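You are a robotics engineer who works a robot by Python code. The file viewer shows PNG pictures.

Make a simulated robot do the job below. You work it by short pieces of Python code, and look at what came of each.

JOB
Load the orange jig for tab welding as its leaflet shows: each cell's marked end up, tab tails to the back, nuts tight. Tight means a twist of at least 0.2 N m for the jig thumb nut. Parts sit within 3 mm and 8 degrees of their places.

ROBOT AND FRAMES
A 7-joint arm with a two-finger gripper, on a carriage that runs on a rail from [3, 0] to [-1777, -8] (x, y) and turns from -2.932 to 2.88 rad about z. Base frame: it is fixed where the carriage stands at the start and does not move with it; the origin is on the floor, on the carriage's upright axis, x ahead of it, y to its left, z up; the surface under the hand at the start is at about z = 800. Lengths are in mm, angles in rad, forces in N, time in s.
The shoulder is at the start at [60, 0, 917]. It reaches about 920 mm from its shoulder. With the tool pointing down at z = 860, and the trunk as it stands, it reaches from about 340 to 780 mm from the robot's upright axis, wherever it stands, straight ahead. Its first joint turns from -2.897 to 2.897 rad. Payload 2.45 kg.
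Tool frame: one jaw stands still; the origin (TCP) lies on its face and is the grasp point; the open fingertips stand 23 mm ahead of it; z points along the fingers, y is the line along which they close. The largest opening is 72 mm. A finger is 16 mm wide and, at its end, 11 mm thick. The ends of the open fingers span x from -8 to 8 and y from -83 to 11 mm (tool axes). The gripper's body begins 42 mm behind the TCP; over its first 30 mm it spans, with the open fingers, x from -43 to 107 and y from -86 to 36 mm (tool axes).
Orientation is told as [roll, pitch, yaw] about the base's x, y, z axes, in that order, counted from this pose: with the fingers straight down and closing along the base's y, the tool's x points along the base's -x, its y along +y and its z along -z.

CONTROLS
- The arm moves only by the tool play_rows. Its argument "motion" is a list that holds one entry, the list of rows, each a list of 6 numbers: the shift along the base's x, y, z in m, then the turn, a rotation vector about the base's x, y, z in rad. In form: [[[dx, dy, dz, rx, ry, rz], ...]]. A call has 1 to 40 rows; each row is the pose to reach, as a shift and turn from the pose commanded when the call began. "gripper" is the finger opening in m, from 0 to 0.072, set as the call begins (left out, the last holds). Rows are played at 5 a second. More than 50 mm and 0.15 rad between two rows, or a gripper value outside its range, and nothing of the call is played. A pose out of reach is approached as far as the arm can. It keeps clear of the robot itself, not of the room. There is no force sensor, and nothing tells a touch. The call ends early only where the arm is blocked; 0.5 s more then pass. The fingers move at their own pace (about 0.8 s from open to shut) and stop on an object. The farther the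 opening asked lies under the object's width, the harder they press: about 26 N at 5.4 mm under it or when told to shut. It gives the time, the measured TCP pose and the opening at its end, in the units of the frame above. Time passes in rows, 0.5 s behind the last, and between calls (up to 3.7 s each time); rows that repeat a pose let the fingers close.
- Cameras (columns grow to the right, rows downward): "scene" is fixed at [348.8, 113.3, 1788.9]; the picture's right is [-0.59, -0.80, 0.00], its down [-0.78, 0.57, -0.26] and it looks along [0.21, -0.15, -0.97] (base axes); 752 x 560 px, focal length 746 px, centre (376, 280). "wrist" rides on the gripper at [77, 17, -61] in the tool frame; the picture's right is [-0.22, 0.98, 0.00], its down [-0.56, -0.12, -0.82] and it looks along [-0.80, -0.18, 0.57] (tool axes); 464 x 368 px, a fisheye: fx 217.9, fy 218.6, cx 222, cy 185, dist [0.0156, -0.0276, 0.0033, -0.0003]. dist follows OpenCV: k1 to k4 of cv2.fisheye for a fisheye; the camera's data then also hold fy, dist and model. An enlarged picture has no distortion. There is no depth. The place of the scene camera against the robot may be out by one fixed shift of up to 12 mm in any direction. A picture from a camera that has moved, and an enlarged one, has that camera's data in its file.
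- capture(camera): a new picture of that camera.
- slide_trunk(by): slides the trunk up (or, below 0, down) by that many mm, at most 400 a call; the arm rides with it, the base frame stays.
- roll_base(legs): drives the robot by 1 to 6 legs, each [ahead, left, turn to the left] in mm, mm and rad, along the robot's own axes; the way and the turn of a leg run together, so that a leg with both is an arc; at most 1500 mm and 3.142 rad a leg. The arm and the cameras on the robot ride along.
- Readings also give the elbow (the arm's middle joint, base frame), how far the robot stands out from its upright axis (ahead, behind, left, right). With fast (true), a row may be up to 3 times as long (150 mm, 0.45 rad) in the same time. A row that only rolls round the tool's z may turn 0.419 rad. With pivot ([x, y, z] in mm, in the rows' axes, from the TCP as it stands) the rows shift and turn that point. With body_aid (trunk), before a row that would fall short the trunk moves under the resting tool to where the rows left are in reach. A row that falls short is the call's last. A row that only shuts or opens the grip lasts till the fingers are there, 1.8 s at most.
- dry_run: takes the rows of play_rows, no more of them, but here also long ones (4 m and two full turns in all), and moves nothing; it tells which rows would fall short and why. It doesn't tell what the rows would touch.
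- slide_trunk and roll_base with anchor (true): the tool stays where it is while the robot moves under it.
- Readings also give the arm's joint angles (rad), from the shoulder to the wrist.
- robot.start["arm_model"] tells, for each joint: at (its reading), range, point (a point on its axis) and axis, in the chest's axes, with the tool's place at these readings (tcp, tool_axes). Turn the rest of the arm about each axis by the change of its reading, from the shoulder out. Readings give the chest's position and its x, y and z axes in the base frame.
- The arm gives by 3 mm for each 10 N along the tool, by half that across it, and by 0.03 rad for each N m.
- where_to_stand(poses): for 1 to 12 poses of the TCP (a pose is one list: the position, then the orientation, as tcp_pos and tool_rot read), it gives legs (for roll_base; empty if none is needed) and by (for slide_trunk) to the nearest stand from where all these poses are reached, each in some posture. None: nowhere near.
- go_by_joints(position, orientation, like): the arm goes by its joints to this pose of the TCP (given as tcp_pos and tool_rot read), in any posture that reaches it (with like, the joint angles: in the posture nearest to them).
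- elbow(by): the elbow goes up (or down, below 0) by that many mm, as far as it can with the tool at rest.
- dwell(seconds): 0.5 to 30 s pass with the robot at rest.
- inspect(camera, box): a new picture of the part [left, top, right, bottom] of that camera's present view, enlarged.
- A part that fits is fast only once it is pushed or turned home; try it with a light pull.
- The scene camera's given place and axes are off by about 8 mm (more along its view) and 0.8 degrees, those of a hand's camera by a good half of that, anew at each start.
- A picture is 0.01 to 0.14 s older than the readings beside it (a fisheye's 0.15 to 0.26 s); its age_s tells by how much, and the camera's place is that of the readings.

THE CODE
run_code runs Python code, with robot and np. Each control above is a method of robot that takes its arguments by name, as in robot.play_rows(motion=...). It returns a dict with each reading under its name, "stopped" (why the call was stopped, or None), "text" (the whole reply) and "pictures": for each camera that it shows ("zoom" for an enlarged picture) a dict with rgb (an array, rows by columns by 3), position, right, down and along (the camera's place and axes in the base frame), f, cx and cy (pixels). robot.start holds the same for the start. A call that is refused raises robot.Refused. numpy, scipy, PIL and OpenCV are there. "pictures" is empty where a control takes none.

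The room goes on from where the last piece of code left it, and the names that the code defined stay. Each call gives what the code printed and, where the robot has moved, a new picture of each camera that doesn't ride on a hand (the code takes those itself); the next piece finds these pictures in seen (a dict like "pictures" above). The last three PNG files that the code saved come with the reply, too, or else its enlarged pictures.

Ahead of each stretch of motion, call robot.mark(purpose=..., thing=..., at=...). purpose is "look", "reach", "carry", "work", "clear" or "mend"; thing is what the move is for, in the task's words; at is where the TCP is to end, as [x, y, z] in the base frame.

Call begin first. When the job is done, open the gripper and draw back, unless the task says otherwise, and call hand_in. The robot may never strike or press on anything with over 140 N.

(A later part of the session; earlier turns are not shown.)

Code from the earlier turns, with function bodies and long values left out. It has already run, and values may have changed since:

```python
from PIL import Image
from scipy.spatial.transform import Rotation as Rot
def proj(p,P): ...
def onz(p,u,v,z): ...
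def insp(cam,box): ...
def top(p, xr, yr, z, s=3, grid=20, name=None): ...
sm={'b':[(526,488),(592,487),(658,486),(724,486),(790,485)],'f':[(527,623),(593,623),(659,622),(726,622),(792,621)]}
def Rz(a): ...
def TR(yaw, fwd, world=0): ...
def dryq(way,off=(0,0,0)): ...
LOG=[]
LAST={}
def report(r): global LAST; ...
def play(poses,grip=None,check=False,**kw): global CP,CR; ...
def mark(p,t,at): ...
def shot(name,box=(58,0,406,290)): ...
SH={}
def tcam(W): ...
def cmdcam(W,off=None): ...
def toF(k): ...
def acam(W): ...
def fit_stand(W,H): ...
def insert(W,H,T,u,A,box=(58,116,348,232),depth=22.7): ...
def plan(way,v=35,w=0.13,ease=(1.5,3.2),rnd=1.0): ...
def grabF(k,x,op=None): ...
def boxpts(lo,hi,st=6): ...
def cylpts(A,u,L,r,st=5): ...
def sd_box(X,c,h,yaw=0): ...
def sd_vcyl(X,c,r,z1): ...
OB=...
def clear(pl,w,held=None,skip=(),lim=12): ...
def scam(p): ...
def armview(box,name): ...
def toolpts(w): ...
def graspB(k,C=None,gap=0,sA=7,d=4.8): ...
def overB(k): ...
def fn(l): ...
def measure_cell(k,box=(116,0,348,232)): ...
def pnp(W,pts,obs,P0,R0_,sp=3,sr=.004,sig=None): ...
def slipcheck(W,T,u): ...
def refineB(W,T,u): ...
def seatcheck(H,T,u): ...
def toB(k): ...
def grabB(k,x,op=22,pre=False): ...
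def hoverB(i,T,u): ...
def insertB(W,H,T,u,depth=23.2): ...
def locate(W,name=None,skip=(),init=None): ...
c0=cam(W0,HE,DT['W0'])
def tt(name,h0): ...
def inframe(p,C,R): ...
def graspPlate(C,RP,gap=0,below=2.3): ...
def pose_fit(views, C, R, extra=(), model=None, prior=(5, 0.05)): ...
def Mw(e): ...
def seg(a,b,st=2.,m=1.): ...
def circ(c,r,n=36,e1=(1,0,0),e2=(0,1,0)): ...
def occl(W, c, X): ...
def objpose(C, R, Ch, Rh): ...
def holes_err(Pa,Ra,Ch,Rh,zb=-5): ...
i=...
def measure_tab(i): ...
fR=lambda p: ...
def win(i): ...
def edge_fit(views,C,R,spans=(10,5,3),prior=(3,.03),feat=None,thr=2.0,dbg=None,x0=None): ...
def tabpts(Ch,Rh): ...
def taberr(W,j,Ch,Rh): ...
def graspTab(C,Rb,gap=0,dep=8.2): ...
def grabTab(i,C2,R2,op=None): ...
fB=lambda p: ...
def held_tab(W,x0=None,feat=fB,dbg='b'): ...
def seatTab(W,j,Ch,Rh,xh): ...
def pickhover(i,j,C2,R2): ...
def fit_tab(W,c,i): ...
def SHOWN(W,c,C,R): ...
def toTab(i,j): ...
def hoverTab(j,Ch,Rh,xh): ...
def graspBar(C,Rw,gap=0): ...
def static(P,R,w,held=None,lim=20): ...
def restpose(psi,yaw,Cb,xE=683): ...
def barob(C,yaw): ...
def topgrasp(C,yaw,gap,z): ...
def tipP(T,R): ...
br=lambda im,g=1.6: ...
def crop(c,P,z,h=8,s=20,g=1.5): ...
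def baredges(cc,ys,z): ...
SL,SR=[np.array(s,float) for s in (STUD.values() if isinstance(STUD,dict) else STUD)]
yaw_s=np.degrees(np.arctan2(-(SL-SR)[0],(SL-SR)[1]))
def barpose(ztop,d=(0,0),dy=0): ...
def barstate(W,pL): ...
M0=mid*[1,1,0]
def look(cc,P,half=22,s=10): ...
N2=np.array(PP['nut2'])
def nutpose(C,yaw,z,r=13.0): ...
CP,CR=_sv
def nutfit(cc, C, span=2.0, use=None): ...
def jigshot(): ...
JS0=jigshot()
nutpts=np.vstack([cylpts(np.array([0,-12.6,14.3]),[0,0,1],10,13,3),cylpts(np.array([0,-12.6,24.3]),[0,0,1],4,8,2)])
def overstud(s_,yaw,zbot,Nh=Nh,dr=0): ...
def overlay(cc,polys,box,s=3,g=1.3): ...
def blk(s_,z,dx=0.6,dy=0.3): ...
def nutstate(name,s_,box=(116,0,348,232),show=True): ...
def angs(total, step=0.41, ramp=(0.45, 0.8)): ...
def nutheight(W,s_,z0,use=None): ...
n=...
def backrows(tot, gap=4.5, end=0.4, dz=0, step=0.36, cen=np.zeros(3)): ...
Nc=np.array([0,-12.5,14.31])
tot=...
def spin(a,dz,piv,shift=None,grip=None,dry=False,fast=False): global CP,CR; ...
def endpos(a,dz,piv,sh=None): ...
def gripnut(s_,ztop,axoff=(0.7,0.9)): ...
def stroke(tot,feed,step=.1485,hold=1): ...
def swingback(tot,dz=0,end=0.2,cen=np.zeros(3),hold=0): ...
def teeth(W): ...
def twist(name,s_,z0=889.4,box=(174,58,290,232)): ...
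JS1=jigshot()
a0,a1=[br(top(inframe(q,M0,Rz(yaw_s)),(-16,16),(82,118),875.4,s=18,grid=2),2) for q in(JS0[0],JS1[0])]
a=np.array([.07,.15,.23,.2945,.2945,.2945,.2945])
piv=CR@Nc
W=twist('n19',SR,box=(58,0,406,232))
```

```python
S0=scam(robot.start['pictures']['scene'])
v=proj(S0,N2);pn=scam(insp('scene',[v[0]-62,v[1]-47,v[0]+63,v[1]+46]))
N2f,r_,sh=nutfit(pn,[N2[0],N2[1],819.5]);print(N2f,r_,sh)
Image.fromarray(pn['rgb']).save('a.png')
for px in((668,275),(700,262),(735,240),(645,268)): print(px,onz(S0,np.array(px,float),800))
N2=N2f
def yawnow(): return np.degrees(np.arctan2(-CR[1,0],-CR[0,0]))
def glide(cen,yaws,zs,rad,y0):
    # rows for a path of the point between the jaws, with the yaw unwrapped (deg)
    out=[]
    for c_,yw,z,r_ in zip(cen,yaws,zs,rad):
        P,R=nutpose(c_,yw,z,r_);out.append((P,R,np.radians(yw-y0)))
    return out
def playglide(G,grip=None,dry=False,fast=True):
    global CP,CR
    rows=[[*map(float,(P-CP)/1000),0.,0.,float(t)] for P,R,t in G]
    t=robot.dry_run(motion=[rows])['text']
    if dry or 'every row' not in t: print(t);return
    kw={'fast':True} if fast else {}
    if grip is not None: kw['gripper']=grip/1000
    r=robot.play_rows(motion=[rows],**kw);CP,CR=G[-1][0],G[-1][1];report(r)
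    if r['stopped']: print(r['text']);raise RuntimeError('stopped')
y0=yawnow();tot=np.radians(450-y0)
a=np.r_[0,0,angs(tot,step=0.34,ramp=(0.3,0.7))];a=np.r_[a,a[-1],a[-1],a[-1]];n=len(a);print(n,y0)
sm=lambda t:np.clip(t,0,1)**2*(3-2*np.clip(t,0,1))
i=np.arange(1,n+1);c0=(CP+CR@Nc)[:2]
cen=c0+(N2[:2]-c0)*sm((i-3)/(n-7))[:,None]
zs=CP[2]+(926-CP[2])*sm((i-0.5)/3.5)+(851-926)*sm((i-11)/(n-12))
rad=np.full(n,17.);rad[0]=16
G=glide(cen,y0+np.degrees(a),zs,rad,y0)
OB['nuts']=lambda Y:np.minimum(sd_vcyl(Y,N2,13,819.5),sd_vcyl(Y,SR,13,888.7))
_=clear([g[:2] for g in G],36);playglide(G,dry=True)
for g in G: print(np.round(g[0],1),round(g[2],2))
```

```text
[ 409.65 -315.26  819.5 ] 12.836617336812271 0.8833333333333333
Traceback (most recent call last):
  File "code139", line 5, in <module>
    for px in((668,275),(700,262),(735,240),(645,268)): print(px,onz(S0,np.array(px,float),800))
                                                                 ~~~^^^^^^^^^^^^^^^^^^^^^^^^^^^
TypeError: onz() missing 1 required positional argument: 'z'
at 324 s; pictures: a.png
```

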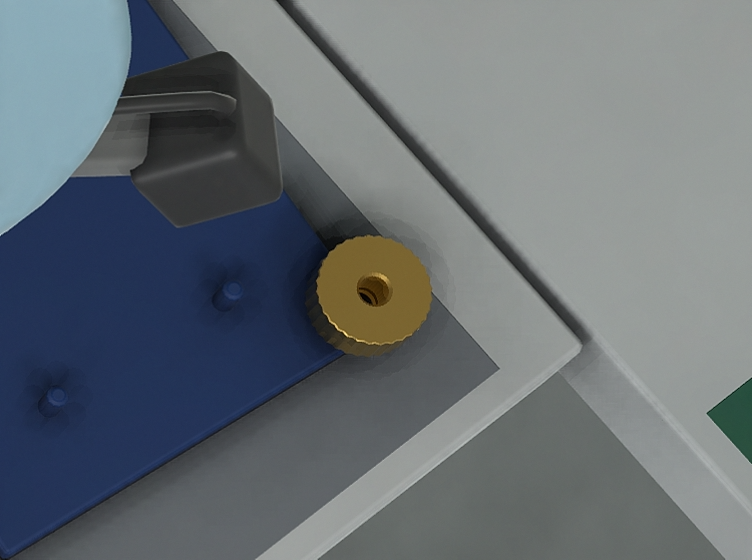

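```python
for px in((668,275),(700,262),(735,240),(645,268)): print(px,onz(S0,px[0],px[1],800))
N2=N2f
def yawnow(): return np.degrees(np.arctan2(-CR[1,0],-CR[0,0]))
def glide(cen,yaws,zs,rad,y0):
    out=[]
    for c_,yw,z,r_ in zip(cen,yaws,zs,rad):
        P,R=nutpose(c_,yw,z,r_);out.append((P,R,np.radians(yw-y0)))
    return out
def playglide(G,grip=None,dry=False,fast=True):
    global CP,CR
    rows=[[*map(float,(P-CP)/1000),0.,0.,float(t)] for P,R,t in G]
    t=robot.dry_run(motion=[rows])['text']
    if dry: print(t);return
    if 'every row' not in t: raise RuntimeError(t)
    kw={'fast':True} if fast else {}
    if grip is not None: kw['gripper']=grip/1000
    r=robot.play_rows(motion=[rows],**kw);CP,CR=G[-1][0],G[-1][1];report(r)
    if r['stopped']: print(r['text']);raise RuntimeError('stopped')
y0=yawnow();tot=np.radians(450-y0)
a=np.r_[0,0,angs(tot,step=0.34,ramp=(0.3,0.7))];a=np.r_[a,a[-1],a[-1],a[-1]];n=len(a);print(n,y0)
sm=lambda t:np.clip(t,0,1)**2*(3-2*np.clip(t,0,1))
i=np.arange(1,n+1);c0=(CP+CR@Nc)[:2]
cen=c0+(N2[:2]-c0)*sm((i-3)/(n-7))[:,None]
zs=CP[2]+(926-CP[2])*sm((i-0.5)/3.5)+(851-926)*sm((i-13)/(n-14))
rad=np.full(n,17.);rad[0]=16
G=glide(cen,y0+np.degrees(a),zs,rad,y0)
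OB['nuts']=lambda Y:np.minimum(sd_vcyl(Y,N2,13,819.5),sd_vcyl(Y,SR,13,888.7))
_=clear([g[:2] for g in G],36,lim=20);playglide(G,dry=True)
for g in G: print(np.round(g[0],1),round(g[2],2))
```

```text
(668, 275) [ 347.06 -370.46  800.  ]
(700, 262) [ 334.5  -418.04  800.  ]
(735, 240) [ 328.84 -478.45  800.  ]
(645, 268) [ 373.31 -352.19  800.  ]
27 71.81151864771118
clearance {('fing', 'posts'): (10.3, 0), ('fing', 'gplate'): (15.6, 0), ('fing', 'nuts'): (0.3, 0), ('fing', 'studs'): (10.3, 0), ('fing', 'bar'): (5.4, 0)} rows 27
every row is in reach
[ 486.  -161.6  904.7] 0.0
[ 485.  -161.3  912.3] 0.0
[ 484.6 -162.9  921.5] 0.1
[ 483.5 -167.9  926. ] 0.33
[ 482.6 -176.5  926. ] 0.66
[ 482.3 -186.2  926. ] 0.99
[ 482.5 -196.4  926. ] 1.32
[ 482.9 -206.3  926. ] 1.65
[ 483.  -215.6  926. ] 1.98
[ 482.4 -224.   926. ] 2.31
[ 480.6 -231.3  926. ] 2.64
[ 477.3 -237.8  926. ] 2.97
[ 472.2 -243.6  926. ] 3.3
[ 465.3 -249.1  924.7] 3.63
[ 456.8 -254.8  921.2] 3.96
[ 446.9 -260.8  915.9] 4.29
[ 436.2 -267.6  909.1] 4.62
[ 425.3 -275.1  901.3] 4.95
[ 414.9 -283.3  892.8] 5.28
[ 405.9 -292.   884.2] 5.61
[ 398.8 -300.7  875.7] 5.94
[ 394.2 -308.7  867.9] 6.27
[ 392.7 -313.6  861.1] 6.5
[ 392.6 -315.3  855.8] 6.6
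[ 392.6 -315.3  852.3] 6.6
[ 392.6 -315.3  851. ] 6.6
[ 392.6 -315.3  851. ] 6.6
at 324 s; pictures: scene
```

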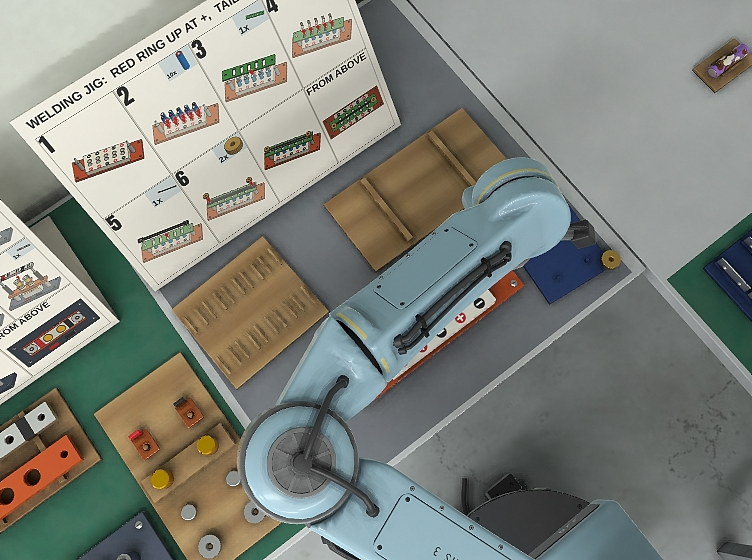

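```python
mark('clear','thumb nut',G[3][0])
play([(CP,CR)],grip=36)
mark('reach','thumb nut',nutpose(N2,90,834,13.5)[0])
playglide(G)
W=shot('m0');Pa,Ra=locate(W)
for cc,nm in((cmdcam(W),'cmd'),(acam(W),'act')): print(nm,nutfit(cc,N2))
Image.fromarray(W['rgb']).resize((1160,920)).save('a.png')
JS2=jigshot()
Image.fromarray(np.hstack([q['rgb'] for q in JS2])).save('b.png')
```

```text
t 324.4 stop None tcp [ 489.4 -163.6  903.7] dP [ 0.09 -0.91  0.28] dR(mrad) [-1.89 -2.54  0.65] grip 36.1 
  q [-0.5   1.33 -1.55  1.99  0.82  1.75  3.01] elb [422.7, 156.0, 1116.6] chest [-2.8, 0.4, 1017.7]
t 329.9 stop None tcp [ 390.8 -315.6  850.8] dP [-1.85 -0.34 -0.2 ] dR(mrad) [-3.   3.  -0.8] grip 36.1 
  q [ 0.83  0.69  0.1   2.01 -0.29  0.53 -2.31] elb [254.1, -208.0, 1306.5] chest [-1.0, 0.2, 1017.1]
cam-derived dP [-0.1  -0.88 -0.52] dR [-1.42  6.34 -3.07]
locate {'sc3': 0.1} 
  off [-0.74  0.43  0.23] [-1.02  2.36 -0.75] sd [1.29 2.55 1.45] [3.95 3.98 3.94]
cmd (array([ 410.55, -315.34,  819.5 ]), np.float64(12.60076268158732), np.float64(0.9194444444444444))
act (array([ 409.79, -314.8 ,  819.5 ]), np.float64(12.615226747799811), np.float64(0.9194444444444444))
at 330 s; pictures: scene, a.png, b.png
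```

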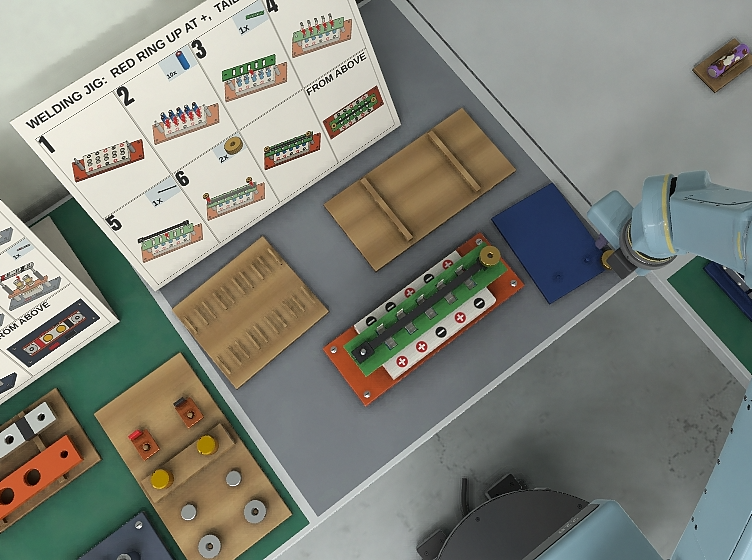

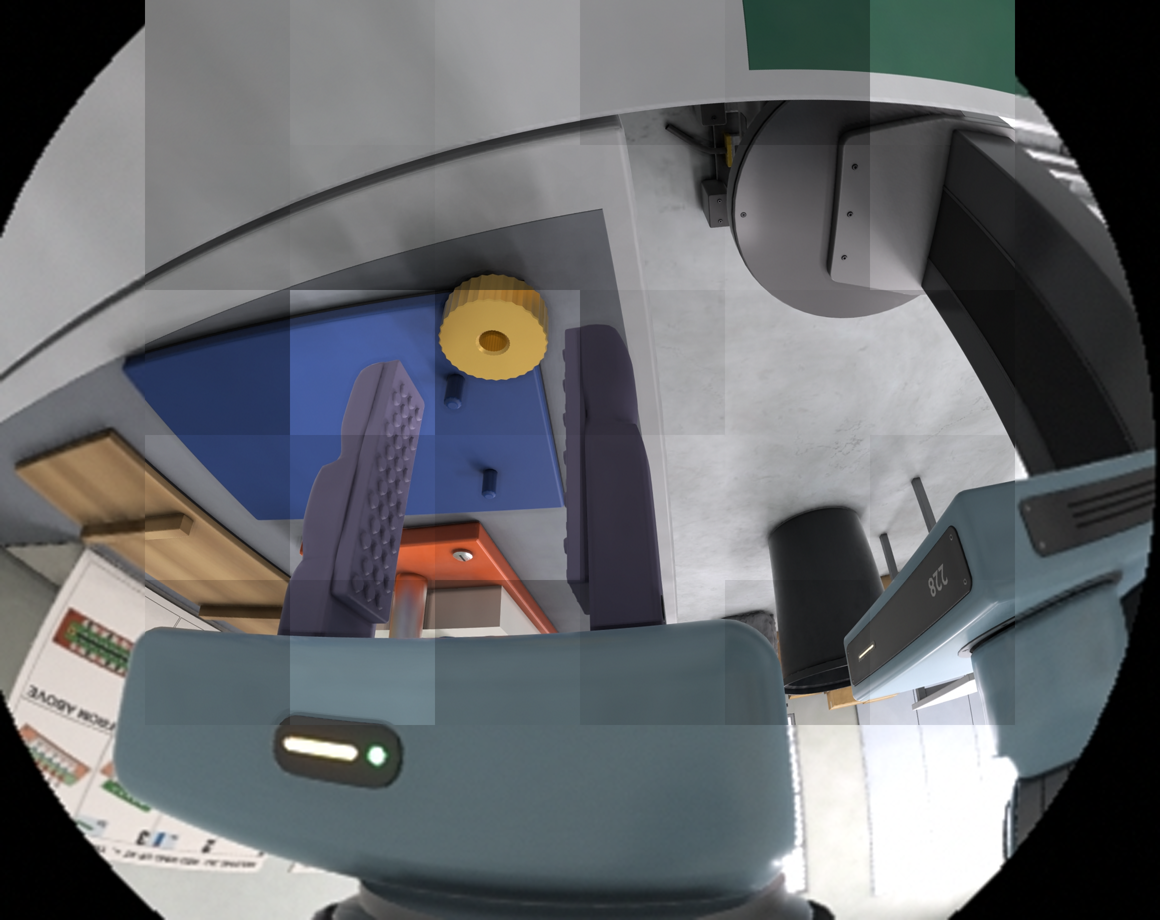

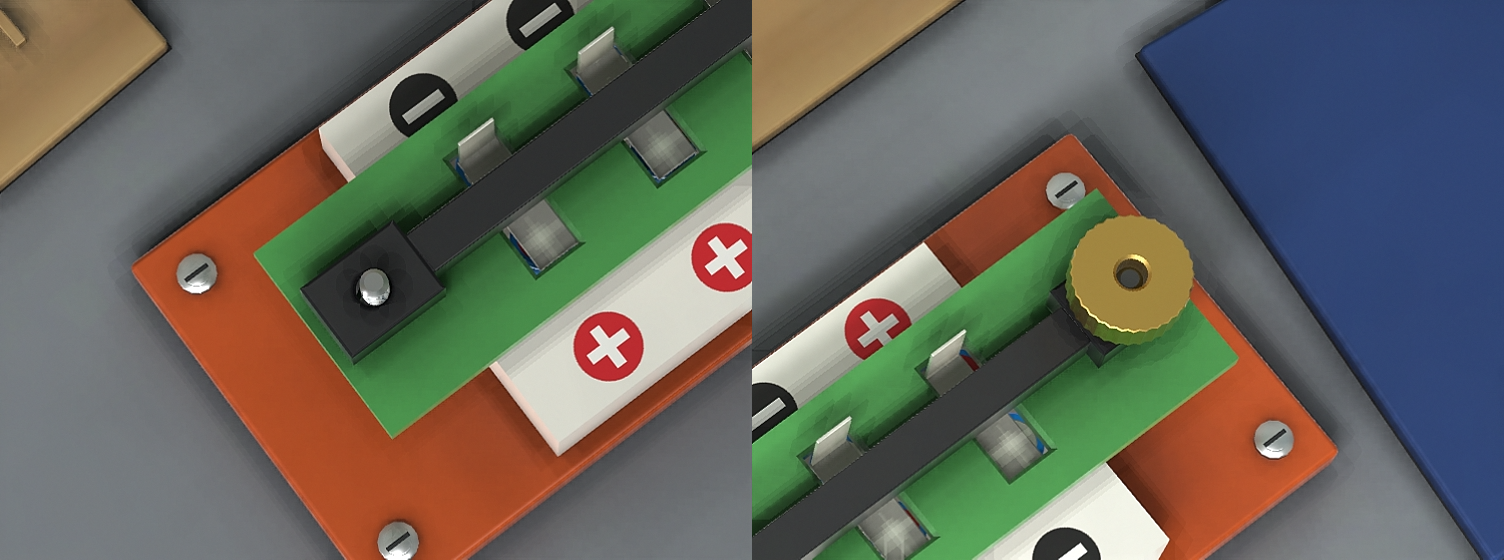

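```python
Pc,Rc=nutpose([410.3,-315.4],90,834.0,13.4)
play([(Pc+[-3,0,12],Rc),(Pc+[-2.5,0,5],Rc),(Pc+[-1.2,0,1],Rc),(Pc,Rc)])
play([(Pc,Rc),(Pc,Rc)],grip=0)
W=shot('m1',box=(116,0,348,232))
tc=tcam(W);print(nutfit(tc,[0,-13,14.31],use=lambda an:np.abs(np.sin(an))<0.85))
Image.fromarray(np.hstack([br(SH[n]['rgb'][450:950,800:1300],1.2) for n in('n1','m1')])).save('a.png')
```

```text
t 331.1 stop None tcp [ 397.1 -316.2  834.1] dP [ 0.2 -0.8  0.1] dR(mrad) [-3.99  5.01 -5.81] grip 36.1 
  q [ 0.82  0.73  0.09  2.   -0.29  0.49 -2.29] elb [265.7, -215.2, 1293.8] chest [-0.9, 0.2, 1017.2]
t 332.1 stop None tcp [ 397.2 -316.1  834.3] dP [ 0.3 -0.7  0.3] dR(mrad) [-5.01  2.99  5.2 ] grip 23.8 
  q [ 0.82  0.73  0.1   2.   -0.29  0.49 -2.3 ] elb [265.1, -215.2, 1294.2] chest [-0.9, 0.2, 1017.2]
cam-derived dP [ 0.93 -0.64 -0.8 ] dR [-1.67  4.53  3.76]
(array([ -0.49, -12.32,  14.31]), np.float64(12.828592417867732), np.float64(0.575))
at 332 s; pictures: scene, a.png
```

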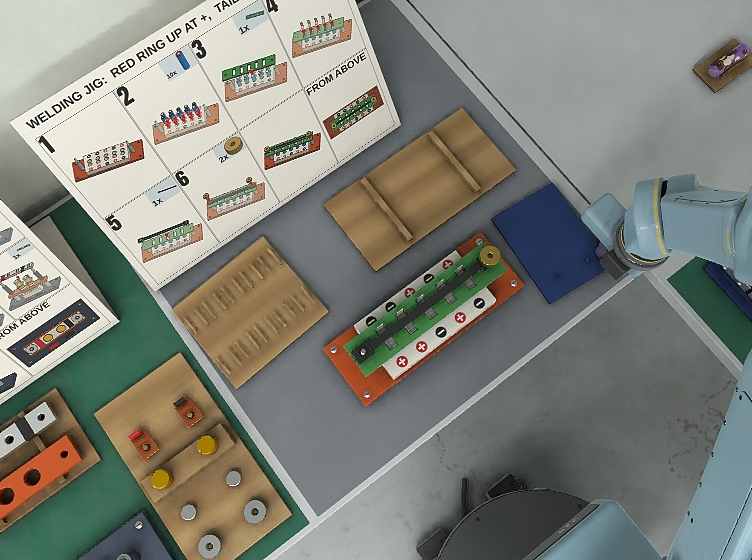

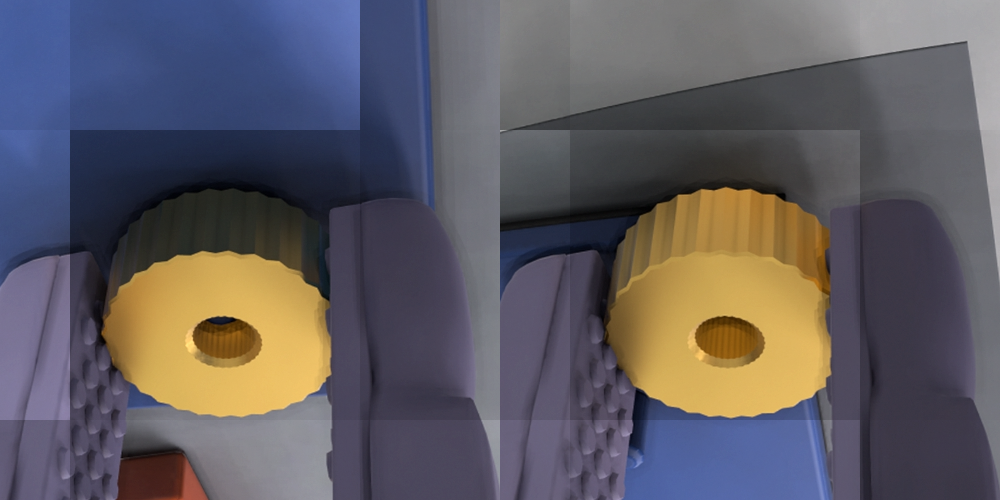

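```python
Nh=np.array([-0.4,-12.3,14.31]);Nc=np.array([0,-12.4,14.31])
OB['nuts']=lambda Y:sd_vcyl(Y,SR,13,888.7)
Ph,Rh=overstud(SL,172,892,Nh);Ph=Ph+[0.5,0.9,0]
P0=CP.copy()
way=[(P0+[0,0,18],CR,12),(P0+[8,35,60],TR(98,0),35),(np.array([440,-150,928.]),TR(125,0),38),(overstud(SL,160,903,Nh)[0]+[-18,-35,0],TR(160,0),38),(overstud(SL,170,899,Nh)[0]+[-2,-2,0],TR(170,0),22),(Ph,Rh,10)]
pl=plan(way,w=0.14);print(dryq(pl),Ph);_=clear(pl,25,held=nutpts,lim=20)
for P,R in pl: print(np.round(P,1))
```

```text
every row is in reach [498.56  21.17 920.31]
clearance {('fing', 'table'): (12.6, 0), ('fing', 'posts'): (15.3, 15), ('fing', 'blue'): (7.4, 0), ('fing', 'studs'): (15.3, 15), ('held', 'table'): (7.3, 0), ('held', 'posts'): (8.3, 15), ('held', 'blue'): (2.1, 0), ('held', 'studs'): (8.3, 15), ('held', 'bar'): (16.5, 15)} rows 16
[ 396.9 -315.4  838.2]
[ 397.9 -311.   852.5]
[ 401.4 -295.9  873.9]
[ 408.4 -267.8  894. ]
[ 417.7 -232.9  906.4]
[ 427.6 -196.   916. ]
[ 437.4 -159.8  924.1]
[ 446.7 -125.7  928.3]
[455.7 -93.3 929.4]
[464.6 -61.  930.2]
[473.8 -29.9 930.6]
[483.8  -4.1 929.7]
[493.   13.  926.2]
[497.6  20.2 922.6]
[498.4  21.1 920.6]
[498.6  21.2 920.3]
at 332 s; pictures: scene
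```

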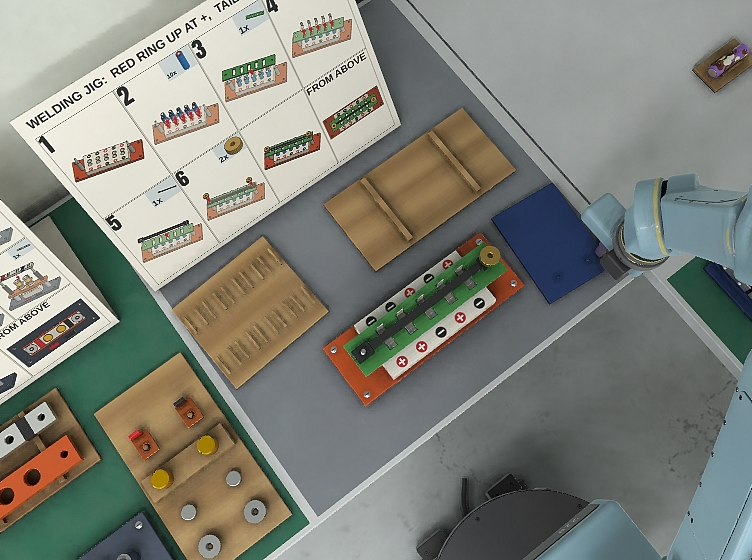

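```python
mark('carry','thumb nut',overstud(SL,172,882,Nh)[0])
play(pl+[pl[-1]])
W=nutstate('m2',SL,box=(58,0,406,232));Pa,Ra=W['act'];ca=acam(W);Cn=Pa+Ra@Nh
pol=[(blk(SL,875.4),(255,0,0)),(blk(SL,865.4),(255,255,0)),(circ([SL[0],SL[1],876],3)[:,:3],(0,255,255)),(circ(Cn,12.8,72)[:,:3],(255,0,255))]
Image.fromarray(overlay(ca,pol,(850,400,1250,900),s=2.2)).save('a.png')
print(LAST['text'])
```

```text
t 335.6 stop None tcp [498.3  20.9 920.8] dP [-0.26 -0.27  0.49] dR(mrad) [0.   0.   1.03] grip 23.8 
  q [ 0.34  0.56  0.5   2.05 -0.63  0.73 -2.73] elb [294.5, -62.4, 1343.4] chest [-0.9, 0.3, 1017.5]
cam-derived dP [ 1.62 -1.11 -0.59] dR [0.89 1.32 1.91]
locate {'mb0': 0.0, 'mb1': 0.1, 'mb2': 0.1, 'mb3': 0.1, 'sc0': 0.7} 
  off [-0.3  -0.56 -0.41] [0.95 0.61 2.45] sd [0.37 0.24 0.38] [2.86 3.92 1.42]
in hand [ -0.6  -12.48  14.31] 12.69 | nut bottom - stud axis [  0.15   0.37 891.6 ]
t: 335.6
tcp_pos: [498.3, 20.9, 920.8]
tool_rot: [0.0, 0.0, 3.003]
grip_width: 23.8
joint angles: [0.335, 0.564, 0.496, 2.049, -0.634, 0.735, -2.733]
elbow: [294.5, -62.4, 1343.4]
joints allow a turn about the tool's z of: [6.283, -0.524]
trunk travel left (down, up): [-500.0, 90.0]
robot x, y, heading: [-4.9, -2.6, 0.0]
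stands out: [606.0, 1985.0, 218.0, 218.0]
chest position: [-0.9, 0.3, 1017.5]
chest axes: [[1.0, 0.0016, 0.0], [-0.0016, 1.0, 0.0], [0.0, 0.0, 1.0]]
at 336 s; pictures: scene, a.png
```

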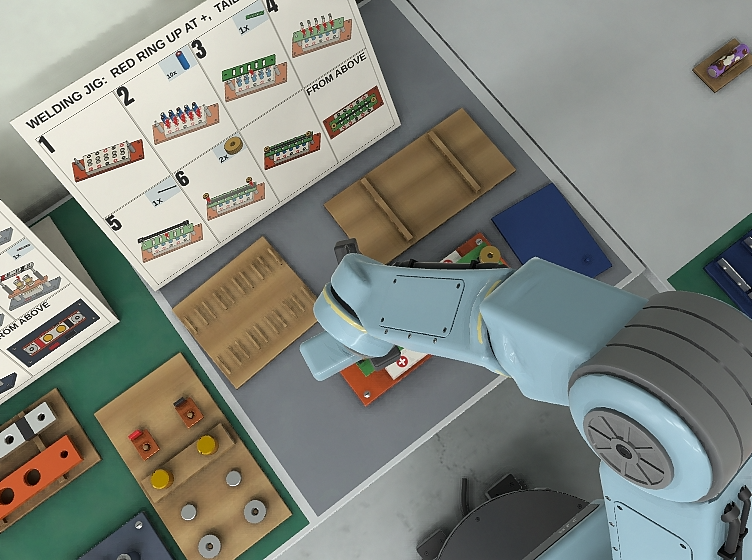

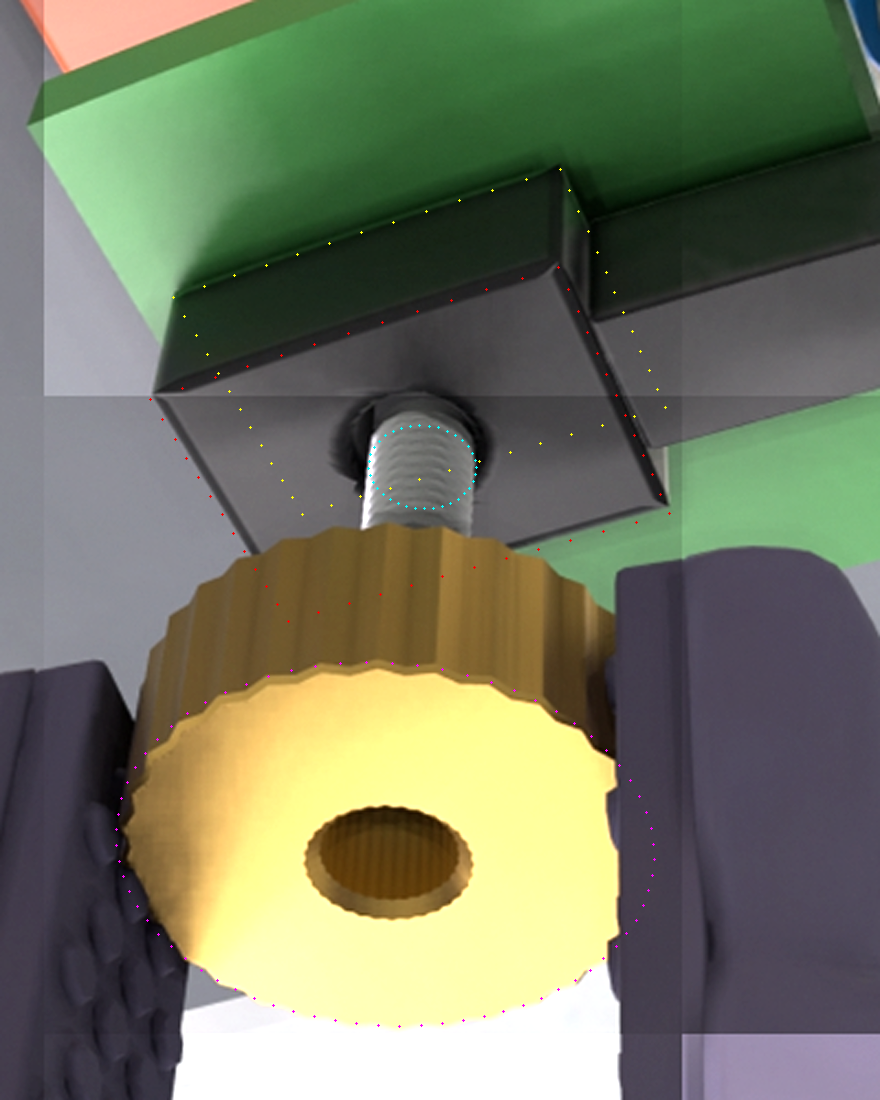

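```python
Pn=CP+[-0.1,-0.2,-9.6];Rn=CR
play([(Pn+[0,0,z],Rn) for z in(6.5,3,1,0)])
def stroke(tot,feed,step=.2,hold=1,lead=0,piv=None):
    a=angs(tot,step=step,ramp=(.35,.7));a=np.r_[a,[a[-1]]*hold];piv=CR@Nc if piv is None else piv
    dz=-feed*a/a[-1]-lead*np.clip(a/2.5,0,1)
    assert len(a)<=40
    t=spin(-a,dz,piv,dry=True)
    if 'every row' not in t: raise RuntimeError(t)
    mark('work','thumb nut',endpos(-a,dz,piv));spin(-a,dz,piv,fast=step>0.15)
stroke(6.4,1.0,step=.18,lead=2.3,piv=CR@Nh)
W=nutstate('m3',SL,box=(58,0,406,232));nutheight(W,SL,892.6);print(teeth(W))
```

```text
t 336.7 stop None tcp [499.3  20.  911.4] dP [ 0.84 -0.97  0.69] dR(mrad) [0.   0.   1.03] grip 23.8 
  q [ 0.33  0.58  0.48  2.05 -0.64  0.71 -2.71] elb [297.7, -63.0, 1338.6] chest [-0.9, 0.2, 1017.5]
t 344.6 stop None tcp [497.5  20.9 908.7] dP [ 0.46 -0.31  1.29] dR(mrad) [ 0.67 -5.34 -0.15] grip 23.8 
  q [-0.87  0.98 -1.25  2.06  0.8   1.23  2.08] elb [302.2, 238.1, 1235.4] chest [-2.9, 1.3, 1018.3]
cam-derived dP [ 1.3  -0.77 -0.4 ] dR [-0.95 -5.08 -0.21]
locate {'mb0': 0.1, 'mb1': 0.1, 'mb2': 0.1, 'mb3': 0.3, 'sc0': 0.8} 
  off [ 0.78 -0.8  -0.26] [ 1.85 -2.47 50.16] sd [0.33 0.2  0.35] [2.81 3.91 1.44]
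in hand [ -0.15 -12.36  14.31] 12.64 | nut bottom - stud axis [  0.65   0.07 878.87]
nut top z 892.21 bottom 878.21 r 12.74 side 0.49 teeth 32 amp 0.05 phase -2.7 deg
(2.23, 0.057)
at 345 s; pictures: scene, a.png
```

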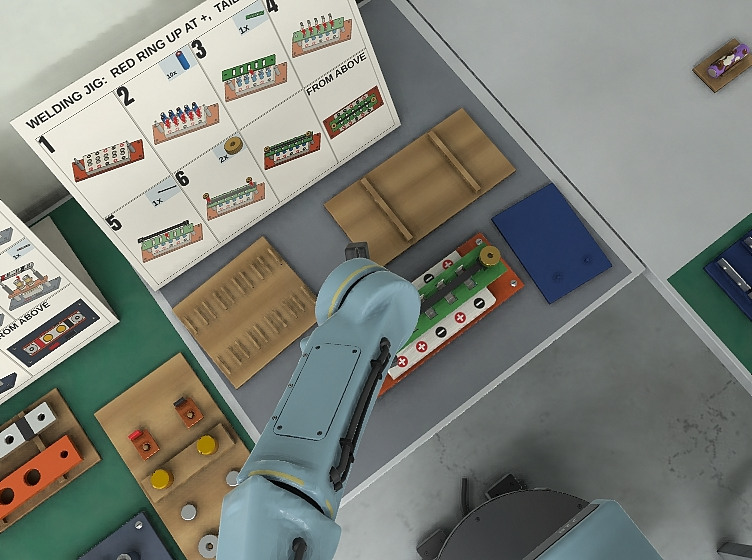

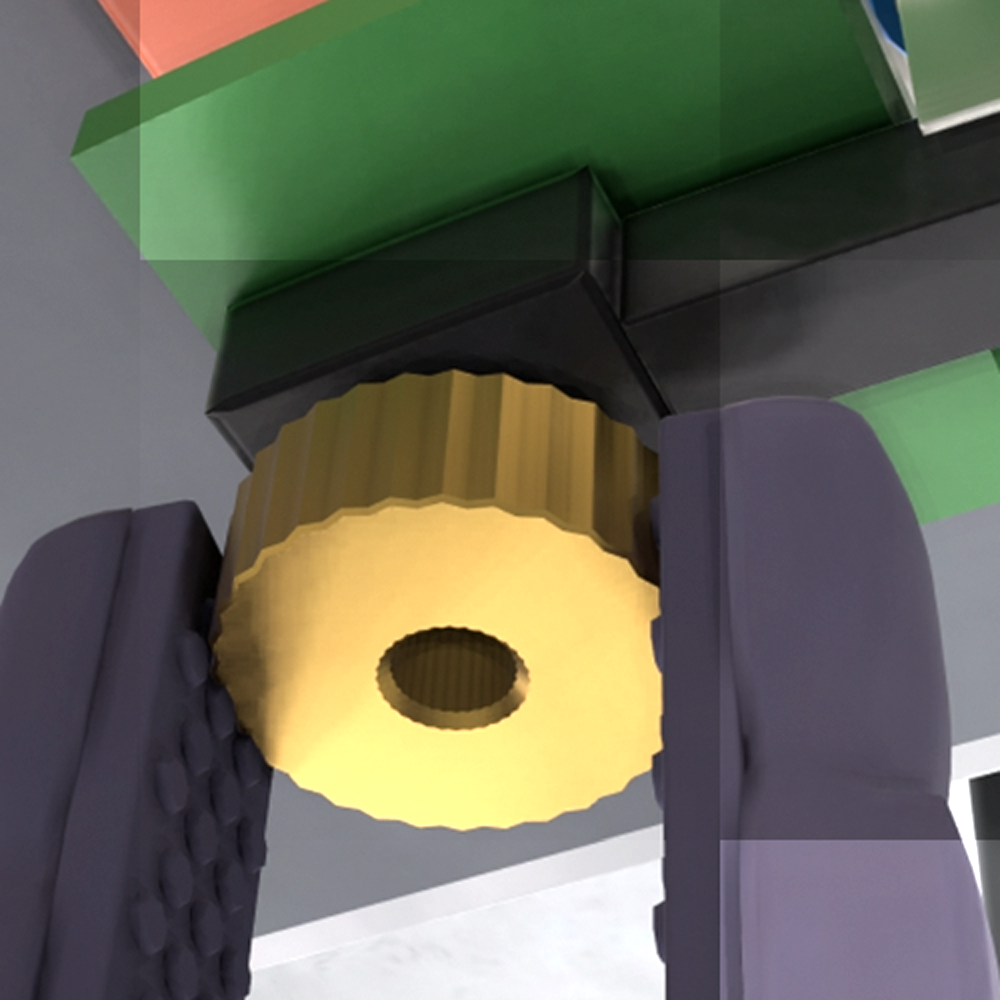

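```python
print(CP+CR@Nc-[SL[0],SL[1],0])
swingback(6.4,dz=-0.4)
gripnut(SL,892.5,axoff=(0.3,0.7))
W=nutstate('m4',SL,box=(116,0,348,232),show=False);nutheight(W,SL,892.2)
stroke(6.2,1.0)
W=nutstate('m5',SL,box=(58,0,406,232));nutheight(W,SL,891.2);print(teeth(W))
```

```text
[  0.81   0.7  893.1 ]
t 345.2 stop None tcp [497.7  20.9 907.5] dP [ 0.66 -0.31  0.09] dR(mrad) [-1.27 -4.84 -0.15] grip 36.0 
  q [-0.87  0.98 -1.25  2.07  0.8   1.23  2.08] elb [305.3, 236.0, 1236.8] chest [-3.0, 1.2, 1018.4]
t 350.3 stop None tcp [498.3  20.2 906.8] dP [-0.14 -0.52 -0.21] dR(mrad) [ 1.7  -2.26  1.04] grip 36.0 
  q [ 0.33  0.59  0.48  2.06 -0.65  0.7  -2.7 ] elb [304.3, -64.7, 1337.9] chest [-3.0, 1.4, 1017.8]
t 351.1 stop None tcp [498.3  19.7 907. ] dP [ 0.35 -1.23  0.19] dR(mrad) [ 1.43 -4.24  1.04] grip 24.2 
  q [ 0.33  0.58  0.48  2.06 -0.65  0.69 -2.69] elb [300.4, -65.3, 1337.1] chest [-3.0, 1.3, 1017.8]
cam-derived dP [ 0.53 -1.74 -0.08] dR [-1.76 -3.06  0.82]
locate {'mb0': 0.0, 'mb1': 0.1, 'mb2': 0.3, 'mb3': 0.2, 'sc0': 0.5} 
  off [-0.74 -0.83  0.38] [ 1.02 -1.61  1.23] sd [0.33 0.19 0.35] [2.71 3.91 1.36]
in hand [  1.27 -12.66  14.31] 12.62 | nut bottom - stud axis [ -0.82  -0.14 878.9 ]
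nut top z 892.18 bottom 878.18 r 12.72 side 0.36 teeth 32 amp 0.06 phase 5.3 deg
t 358.1 stop None tcp [499.4  19.6 906.2] dP [ 0.42 -1.22  0.39] dR(mrad) [ 1.77 -4.11 -0.15] grip 24.1 
  q [-0.84  0.93 -1.19  2.06  0.78  1.17  1.94] elb [306.0, 228.0, 1247.3] chest [-3.2, 1.4, 1018.3]
cam-derived dP [ 0.71 -1.81  0.31] dR [-0.61 -2.23 -3.17]
locate {'mb0': 0.2, 'mb1': 0.2, 'mb2': 0.2, 'mb3': 0.2, 'sc0': 1.0} 
  off [-0.27 -0.52  0.19] [ 2.44 -1.26 26.03] sd [0.33 0.18 0.37] [2.79 3.92 1.52]
in hand [  1.   -12.33  14.31] 12.62 | nut bottom - stud axis [ -0.66   0.18 877.72]
nut top z 891.14 bottom 877.14 r 12.70 side 0.38 teeth 32 amp 0.06 phase 5.6 deg
(3.93, 0.057)
at 358 s; pictures: scene, a.png
```

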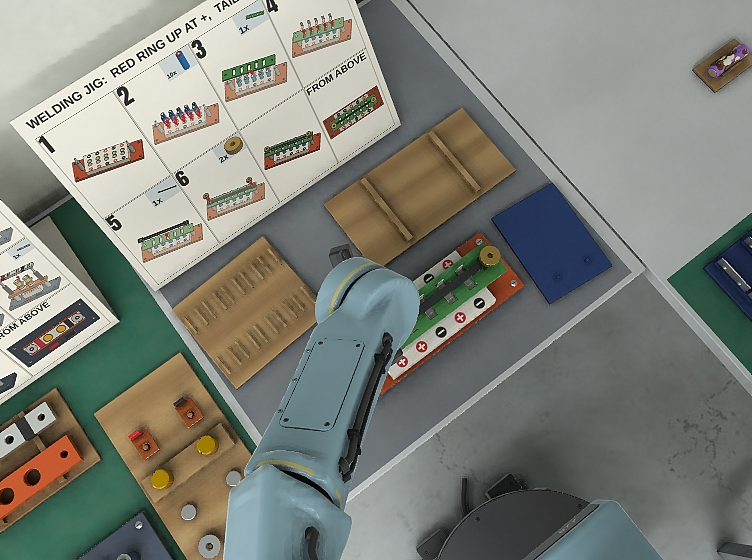

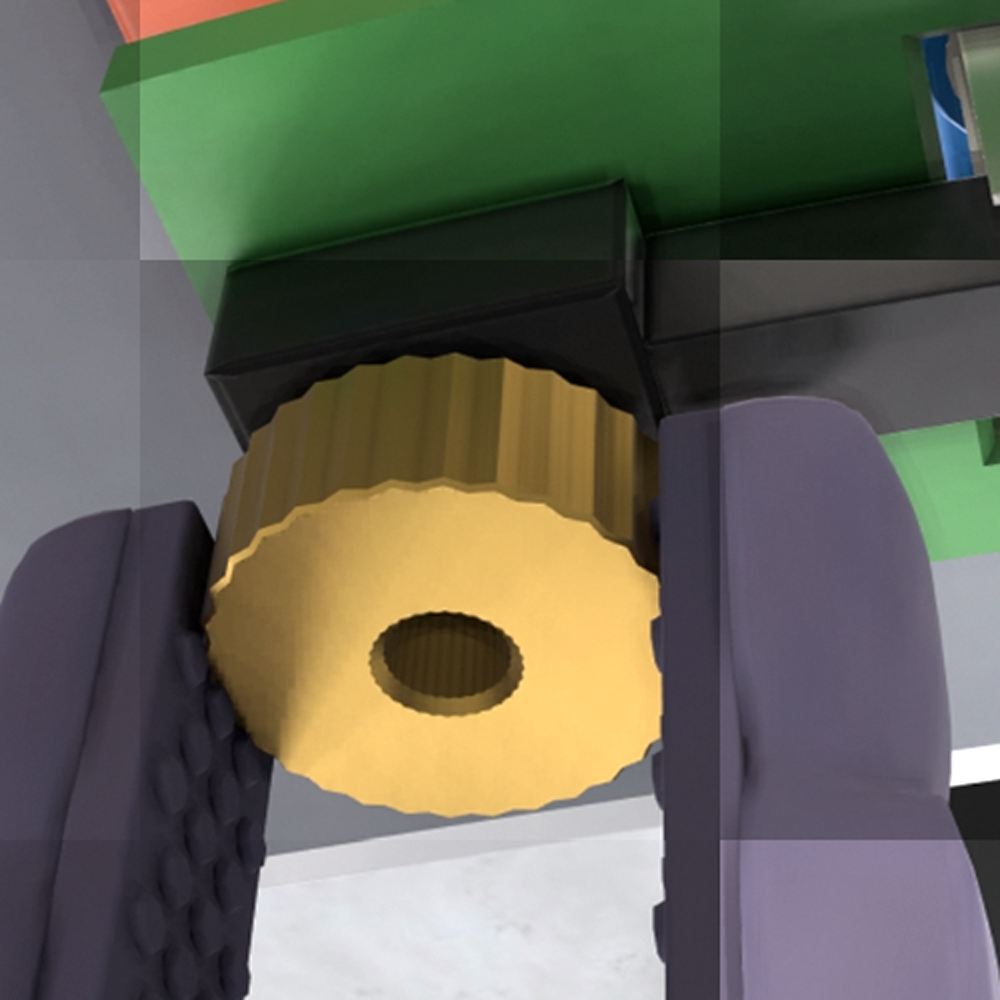

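```python
swingback(6.2,dz=-0.6,cen=(0.5,0,0))
gripnut(SL,890.9,axoff=(0.8,0.7))
stroke(6.2,1.0)
W=nutstate('m6',SL,box=(116,0,348,232),show=False);z=nutheight(W,SL,890.2)
assert 889.7<z<890.6
swingback(6.2)
gripnut(SL,889.9,axoff=(0.8,0.7))
stroke(6.2,1.0,hold=2)
W=nutstate('m7',SL,box=(58,0,406,232));nutheight(W,SL,889.2);print(teeth(W))
```

```text
t 358.7 stop None tcp [499.   19.9 905.1] dP [ 0.02 -0.92 -0.71] dR(mrad) [ 1.77 -4.11 -1.15] grip 36.0 
  q [-0.84  0.93 -1.19  2.06  0.78  1.17  1.94] elb [306.0, 228.0, 1247.3] chest [-3.0, 1.3, 1018.3]
t 363.7 stop None tcp [499.   18.5 906.4] dP [ 0.58 -2.23  1.19] dR(mrad) [-0.82 -5.94  5.03] grip 36.0 
  q [ 0.32  0.59  0.47  2.06 -0.65  0.69 -2.7 ] elb [305.1, -61.9, 1339.2] chest [-3.0, 1.3, 1018.0]
t 364.4 stop None tcp [499.1  19.8 905.8] dP [ 0.65 -1.13  0.59] dR(mrad) [ 1.17 -6.22  7.04] grip 24.2 
  q [ 0.32  0.59  0.47  2.06 -0.65  0.69 -2.7 ] elb [305.2, -64.6, 1335.4] chest [-3.0, 1.5, 1018.0]
t 371.3 stop None tcp [500.3  19.4 904.7] dP [ 0.82 -1.42  0.49] dR(mrad) [1.11 1.94 1.85] grip 24.2 
  q [-0.84  0.93 -1.18  2.05  0.77  1.16  1.95] elb [303.9, 225.2, 1249.7] chest [-3.2, 1.3, 1017.9]
cam-derived dP [ 2.03 -1.6  -1.05] dR [-0.39  0.94  0.86]
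locate {'mb0': 0.3, 'mb1': 0.4, 'mb2': 0.5, 'mb3': 0.2, 'sc0': 1.3} 
  off [ 0.2  -0.54  0.44] [ 2.22  1.02 54.49] sd [0.33 0.17 0.38] [2.8  3.92 1.55]
in hand [ -0.01 -12.51  14.31] 12.65 | nut bottom - stud axis [ -0.11   0.14 876.37]
nut top z 890.21 bottom 876.21 r 12.69 side 0.40 teeth 32 amp 0.05 phase -0.2 deg
t 371.9 stop None tcp [500.5  19.  904.8] dP [ 1.02 -1.82  0.59] dR(mrad) [ 2.94 -1.17 -2.15] grip 35.7 
  q [-0.84  0.93 -1.18  2.05  0.77  1.16  1.95] elb [303.9, 225.2, 1249.7] chest [-3.0, 1.3, 1017.9]
t 376.8 stop None tcp [498.3  19.2 904.6] dP [-0.12 -1.53  0.39] dR(mrad) [-1.83 -5.8  -0.97] grip 35.7 
  q [ 0.33  0.59  0.48  2.06 -0.66  0.68 -2.68] elb [304.8, -64.9, 1336.7] chest [-3.2, 0.5, 1016.5]
t 378.0 stop None tcp [498.5  19.7 904.5] dP [ 0.05 -1.23  0.29] dR(mrad) [-1.83 -5.8  -0.97] grip 24.5 
  q [ 0.33  0.59  0.48  2.06 -0.66  0.68 -2.68] elb [304.8, -64.9, 1336.7] chest [-3.0, 0.5, 1016.5]
t 385.2 stop None tcp [500.7  19.7 903.4] dP [ 1.22 -1.12  0.19] dR(mrad) [ 2.94 -1.17  0.85] grip 24.5 
  q [-0.84  0.93 -1.18  2.06  0.78  1.15  1.94] elb [304.4, 223.5, 1253.7] chest [-3.1, 0.5, 1016.7]
cam-derived dP [ 1.23 -0.99 -0.87] dR [-0.11 -0.78  1.  ]
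locate {'mb0': 0.1, 'mb1': 0.2, 'mb2': 0.2, 'mb3': 0.1, 'sc0': 0.7} 
  off [-0.56 -0.68 -0.09] [ 1.92 -0.21  3.58] sd [0.32 0.17 0.35] [2.65 3.92 1.41]
in hand [ -0.41 -12.81  14.31] 12.76 | nut bottom - stud axis [ -0.21  -0.   874.83]
nut top z 889.15 bottom 875.15 r 12.71 side 0.37 teeth 32 amp 0.06 phase 0.1 deg
(-2.91, 0.065)
at 385 s; pictures: scene, a.png
```

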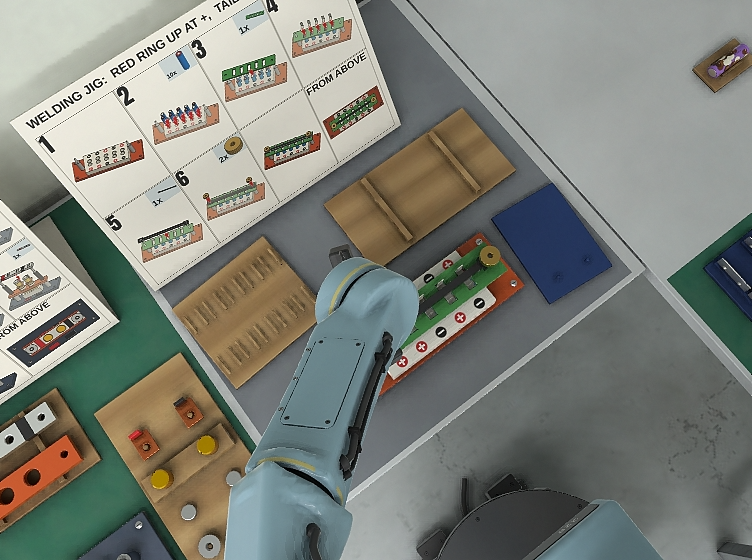

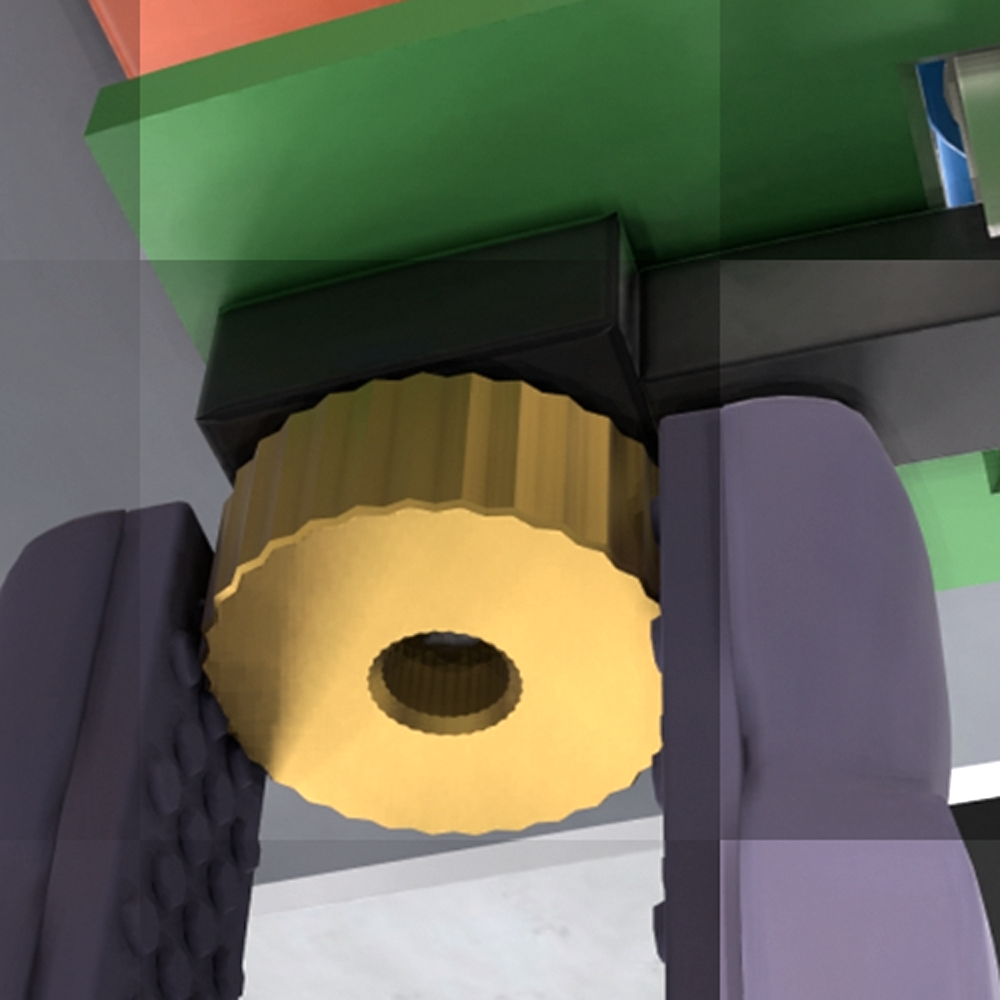

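```python
swingback(6.2)
gripnut(SL,889.1,axoff=(0.9,0.8))
stroke(16.5*2*np.pi/32,0.5,hold=2)
W=twist('m8',SL,box=(58,0,406,232));locate(W);nutheight(W,SL,888.7)
Image.fromarray(W['rgb']).resize((1160,920)).save('a.png')
```

```text
t 386.6 stop None tcp [500.2  19.2 903.2] dP [ 0.72 -1.62 -0.01] dR(mrad) [ 2.94 -1.17 -0.15] grip 36.3 
  q [-0.84  0.93 -1.18  2.06  0.78  1.15  1.94] elb [304.4, 223.5, 1253.7] chest [-3.2, 0.3, 1016.7]
t 391.6 stop None tcp [499.5  19.2 903.8] dP [ 1.08 -1.53  0.59] dR(mrad) [-0.58  3.11  3.04] grip 36.3 
  q [ 0.34  0.6   0.5   2.06 -0.67  0.7  -2.68] elb [305.0, -68.5, 1334.8] chest [-3.1, 0.2, 1016.6]
t 392.3 stop None tcp [498.3  20.5 903.7] dP [-0.25 -0.53  0.29] dR(mrad) [-3.66 -4.54  3.03] grip 24.8 
  q [ 0.33  0.59  0.49  2.06 -0.68  0.69 -2.67] elb [304.6, -64.1, 1332.0] chest [-3.1, 0.5, 1016.6]
t 396.6 stop None tcp [502.3  43.7 903.6] dP [-0.9  -1.66  0.69] dR(mrad) [ 1.95 -0.46  7.8 ] grip 24.1 
  q [-0.36  0.58 -0.35  2.04  0.18  0.67 -0.17] elb [301.3, 79.8, 1334.8] chest [-3.3, 0.3, 1016.9]
cam-derived dP [0.   0.03 0.51] dR [ 3.36 -1.86  7.61]
  yaw -13.6 twist mrad 7.7 teeth (-3.46, 0.053) grip 24.1
locate {'mf0': 0.1, 'mf1': 0.2, 'mf2': 0.1, 'mf3': 0.2, 'sc0': 1.0, 'sc2': 1.5} 
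  off [-1.35 -0.76  0.05] [ 1.07 -0.14  9.34] sd [0.31 0.19 0.43] [2.28 3.57 1.41]
nut top z 888.52 bottom 874.52 r 12.83 side 0.07 teeth 32 amp 0.05 phase 1.6 deg
at 397 s; pictures: scene, a.png
```

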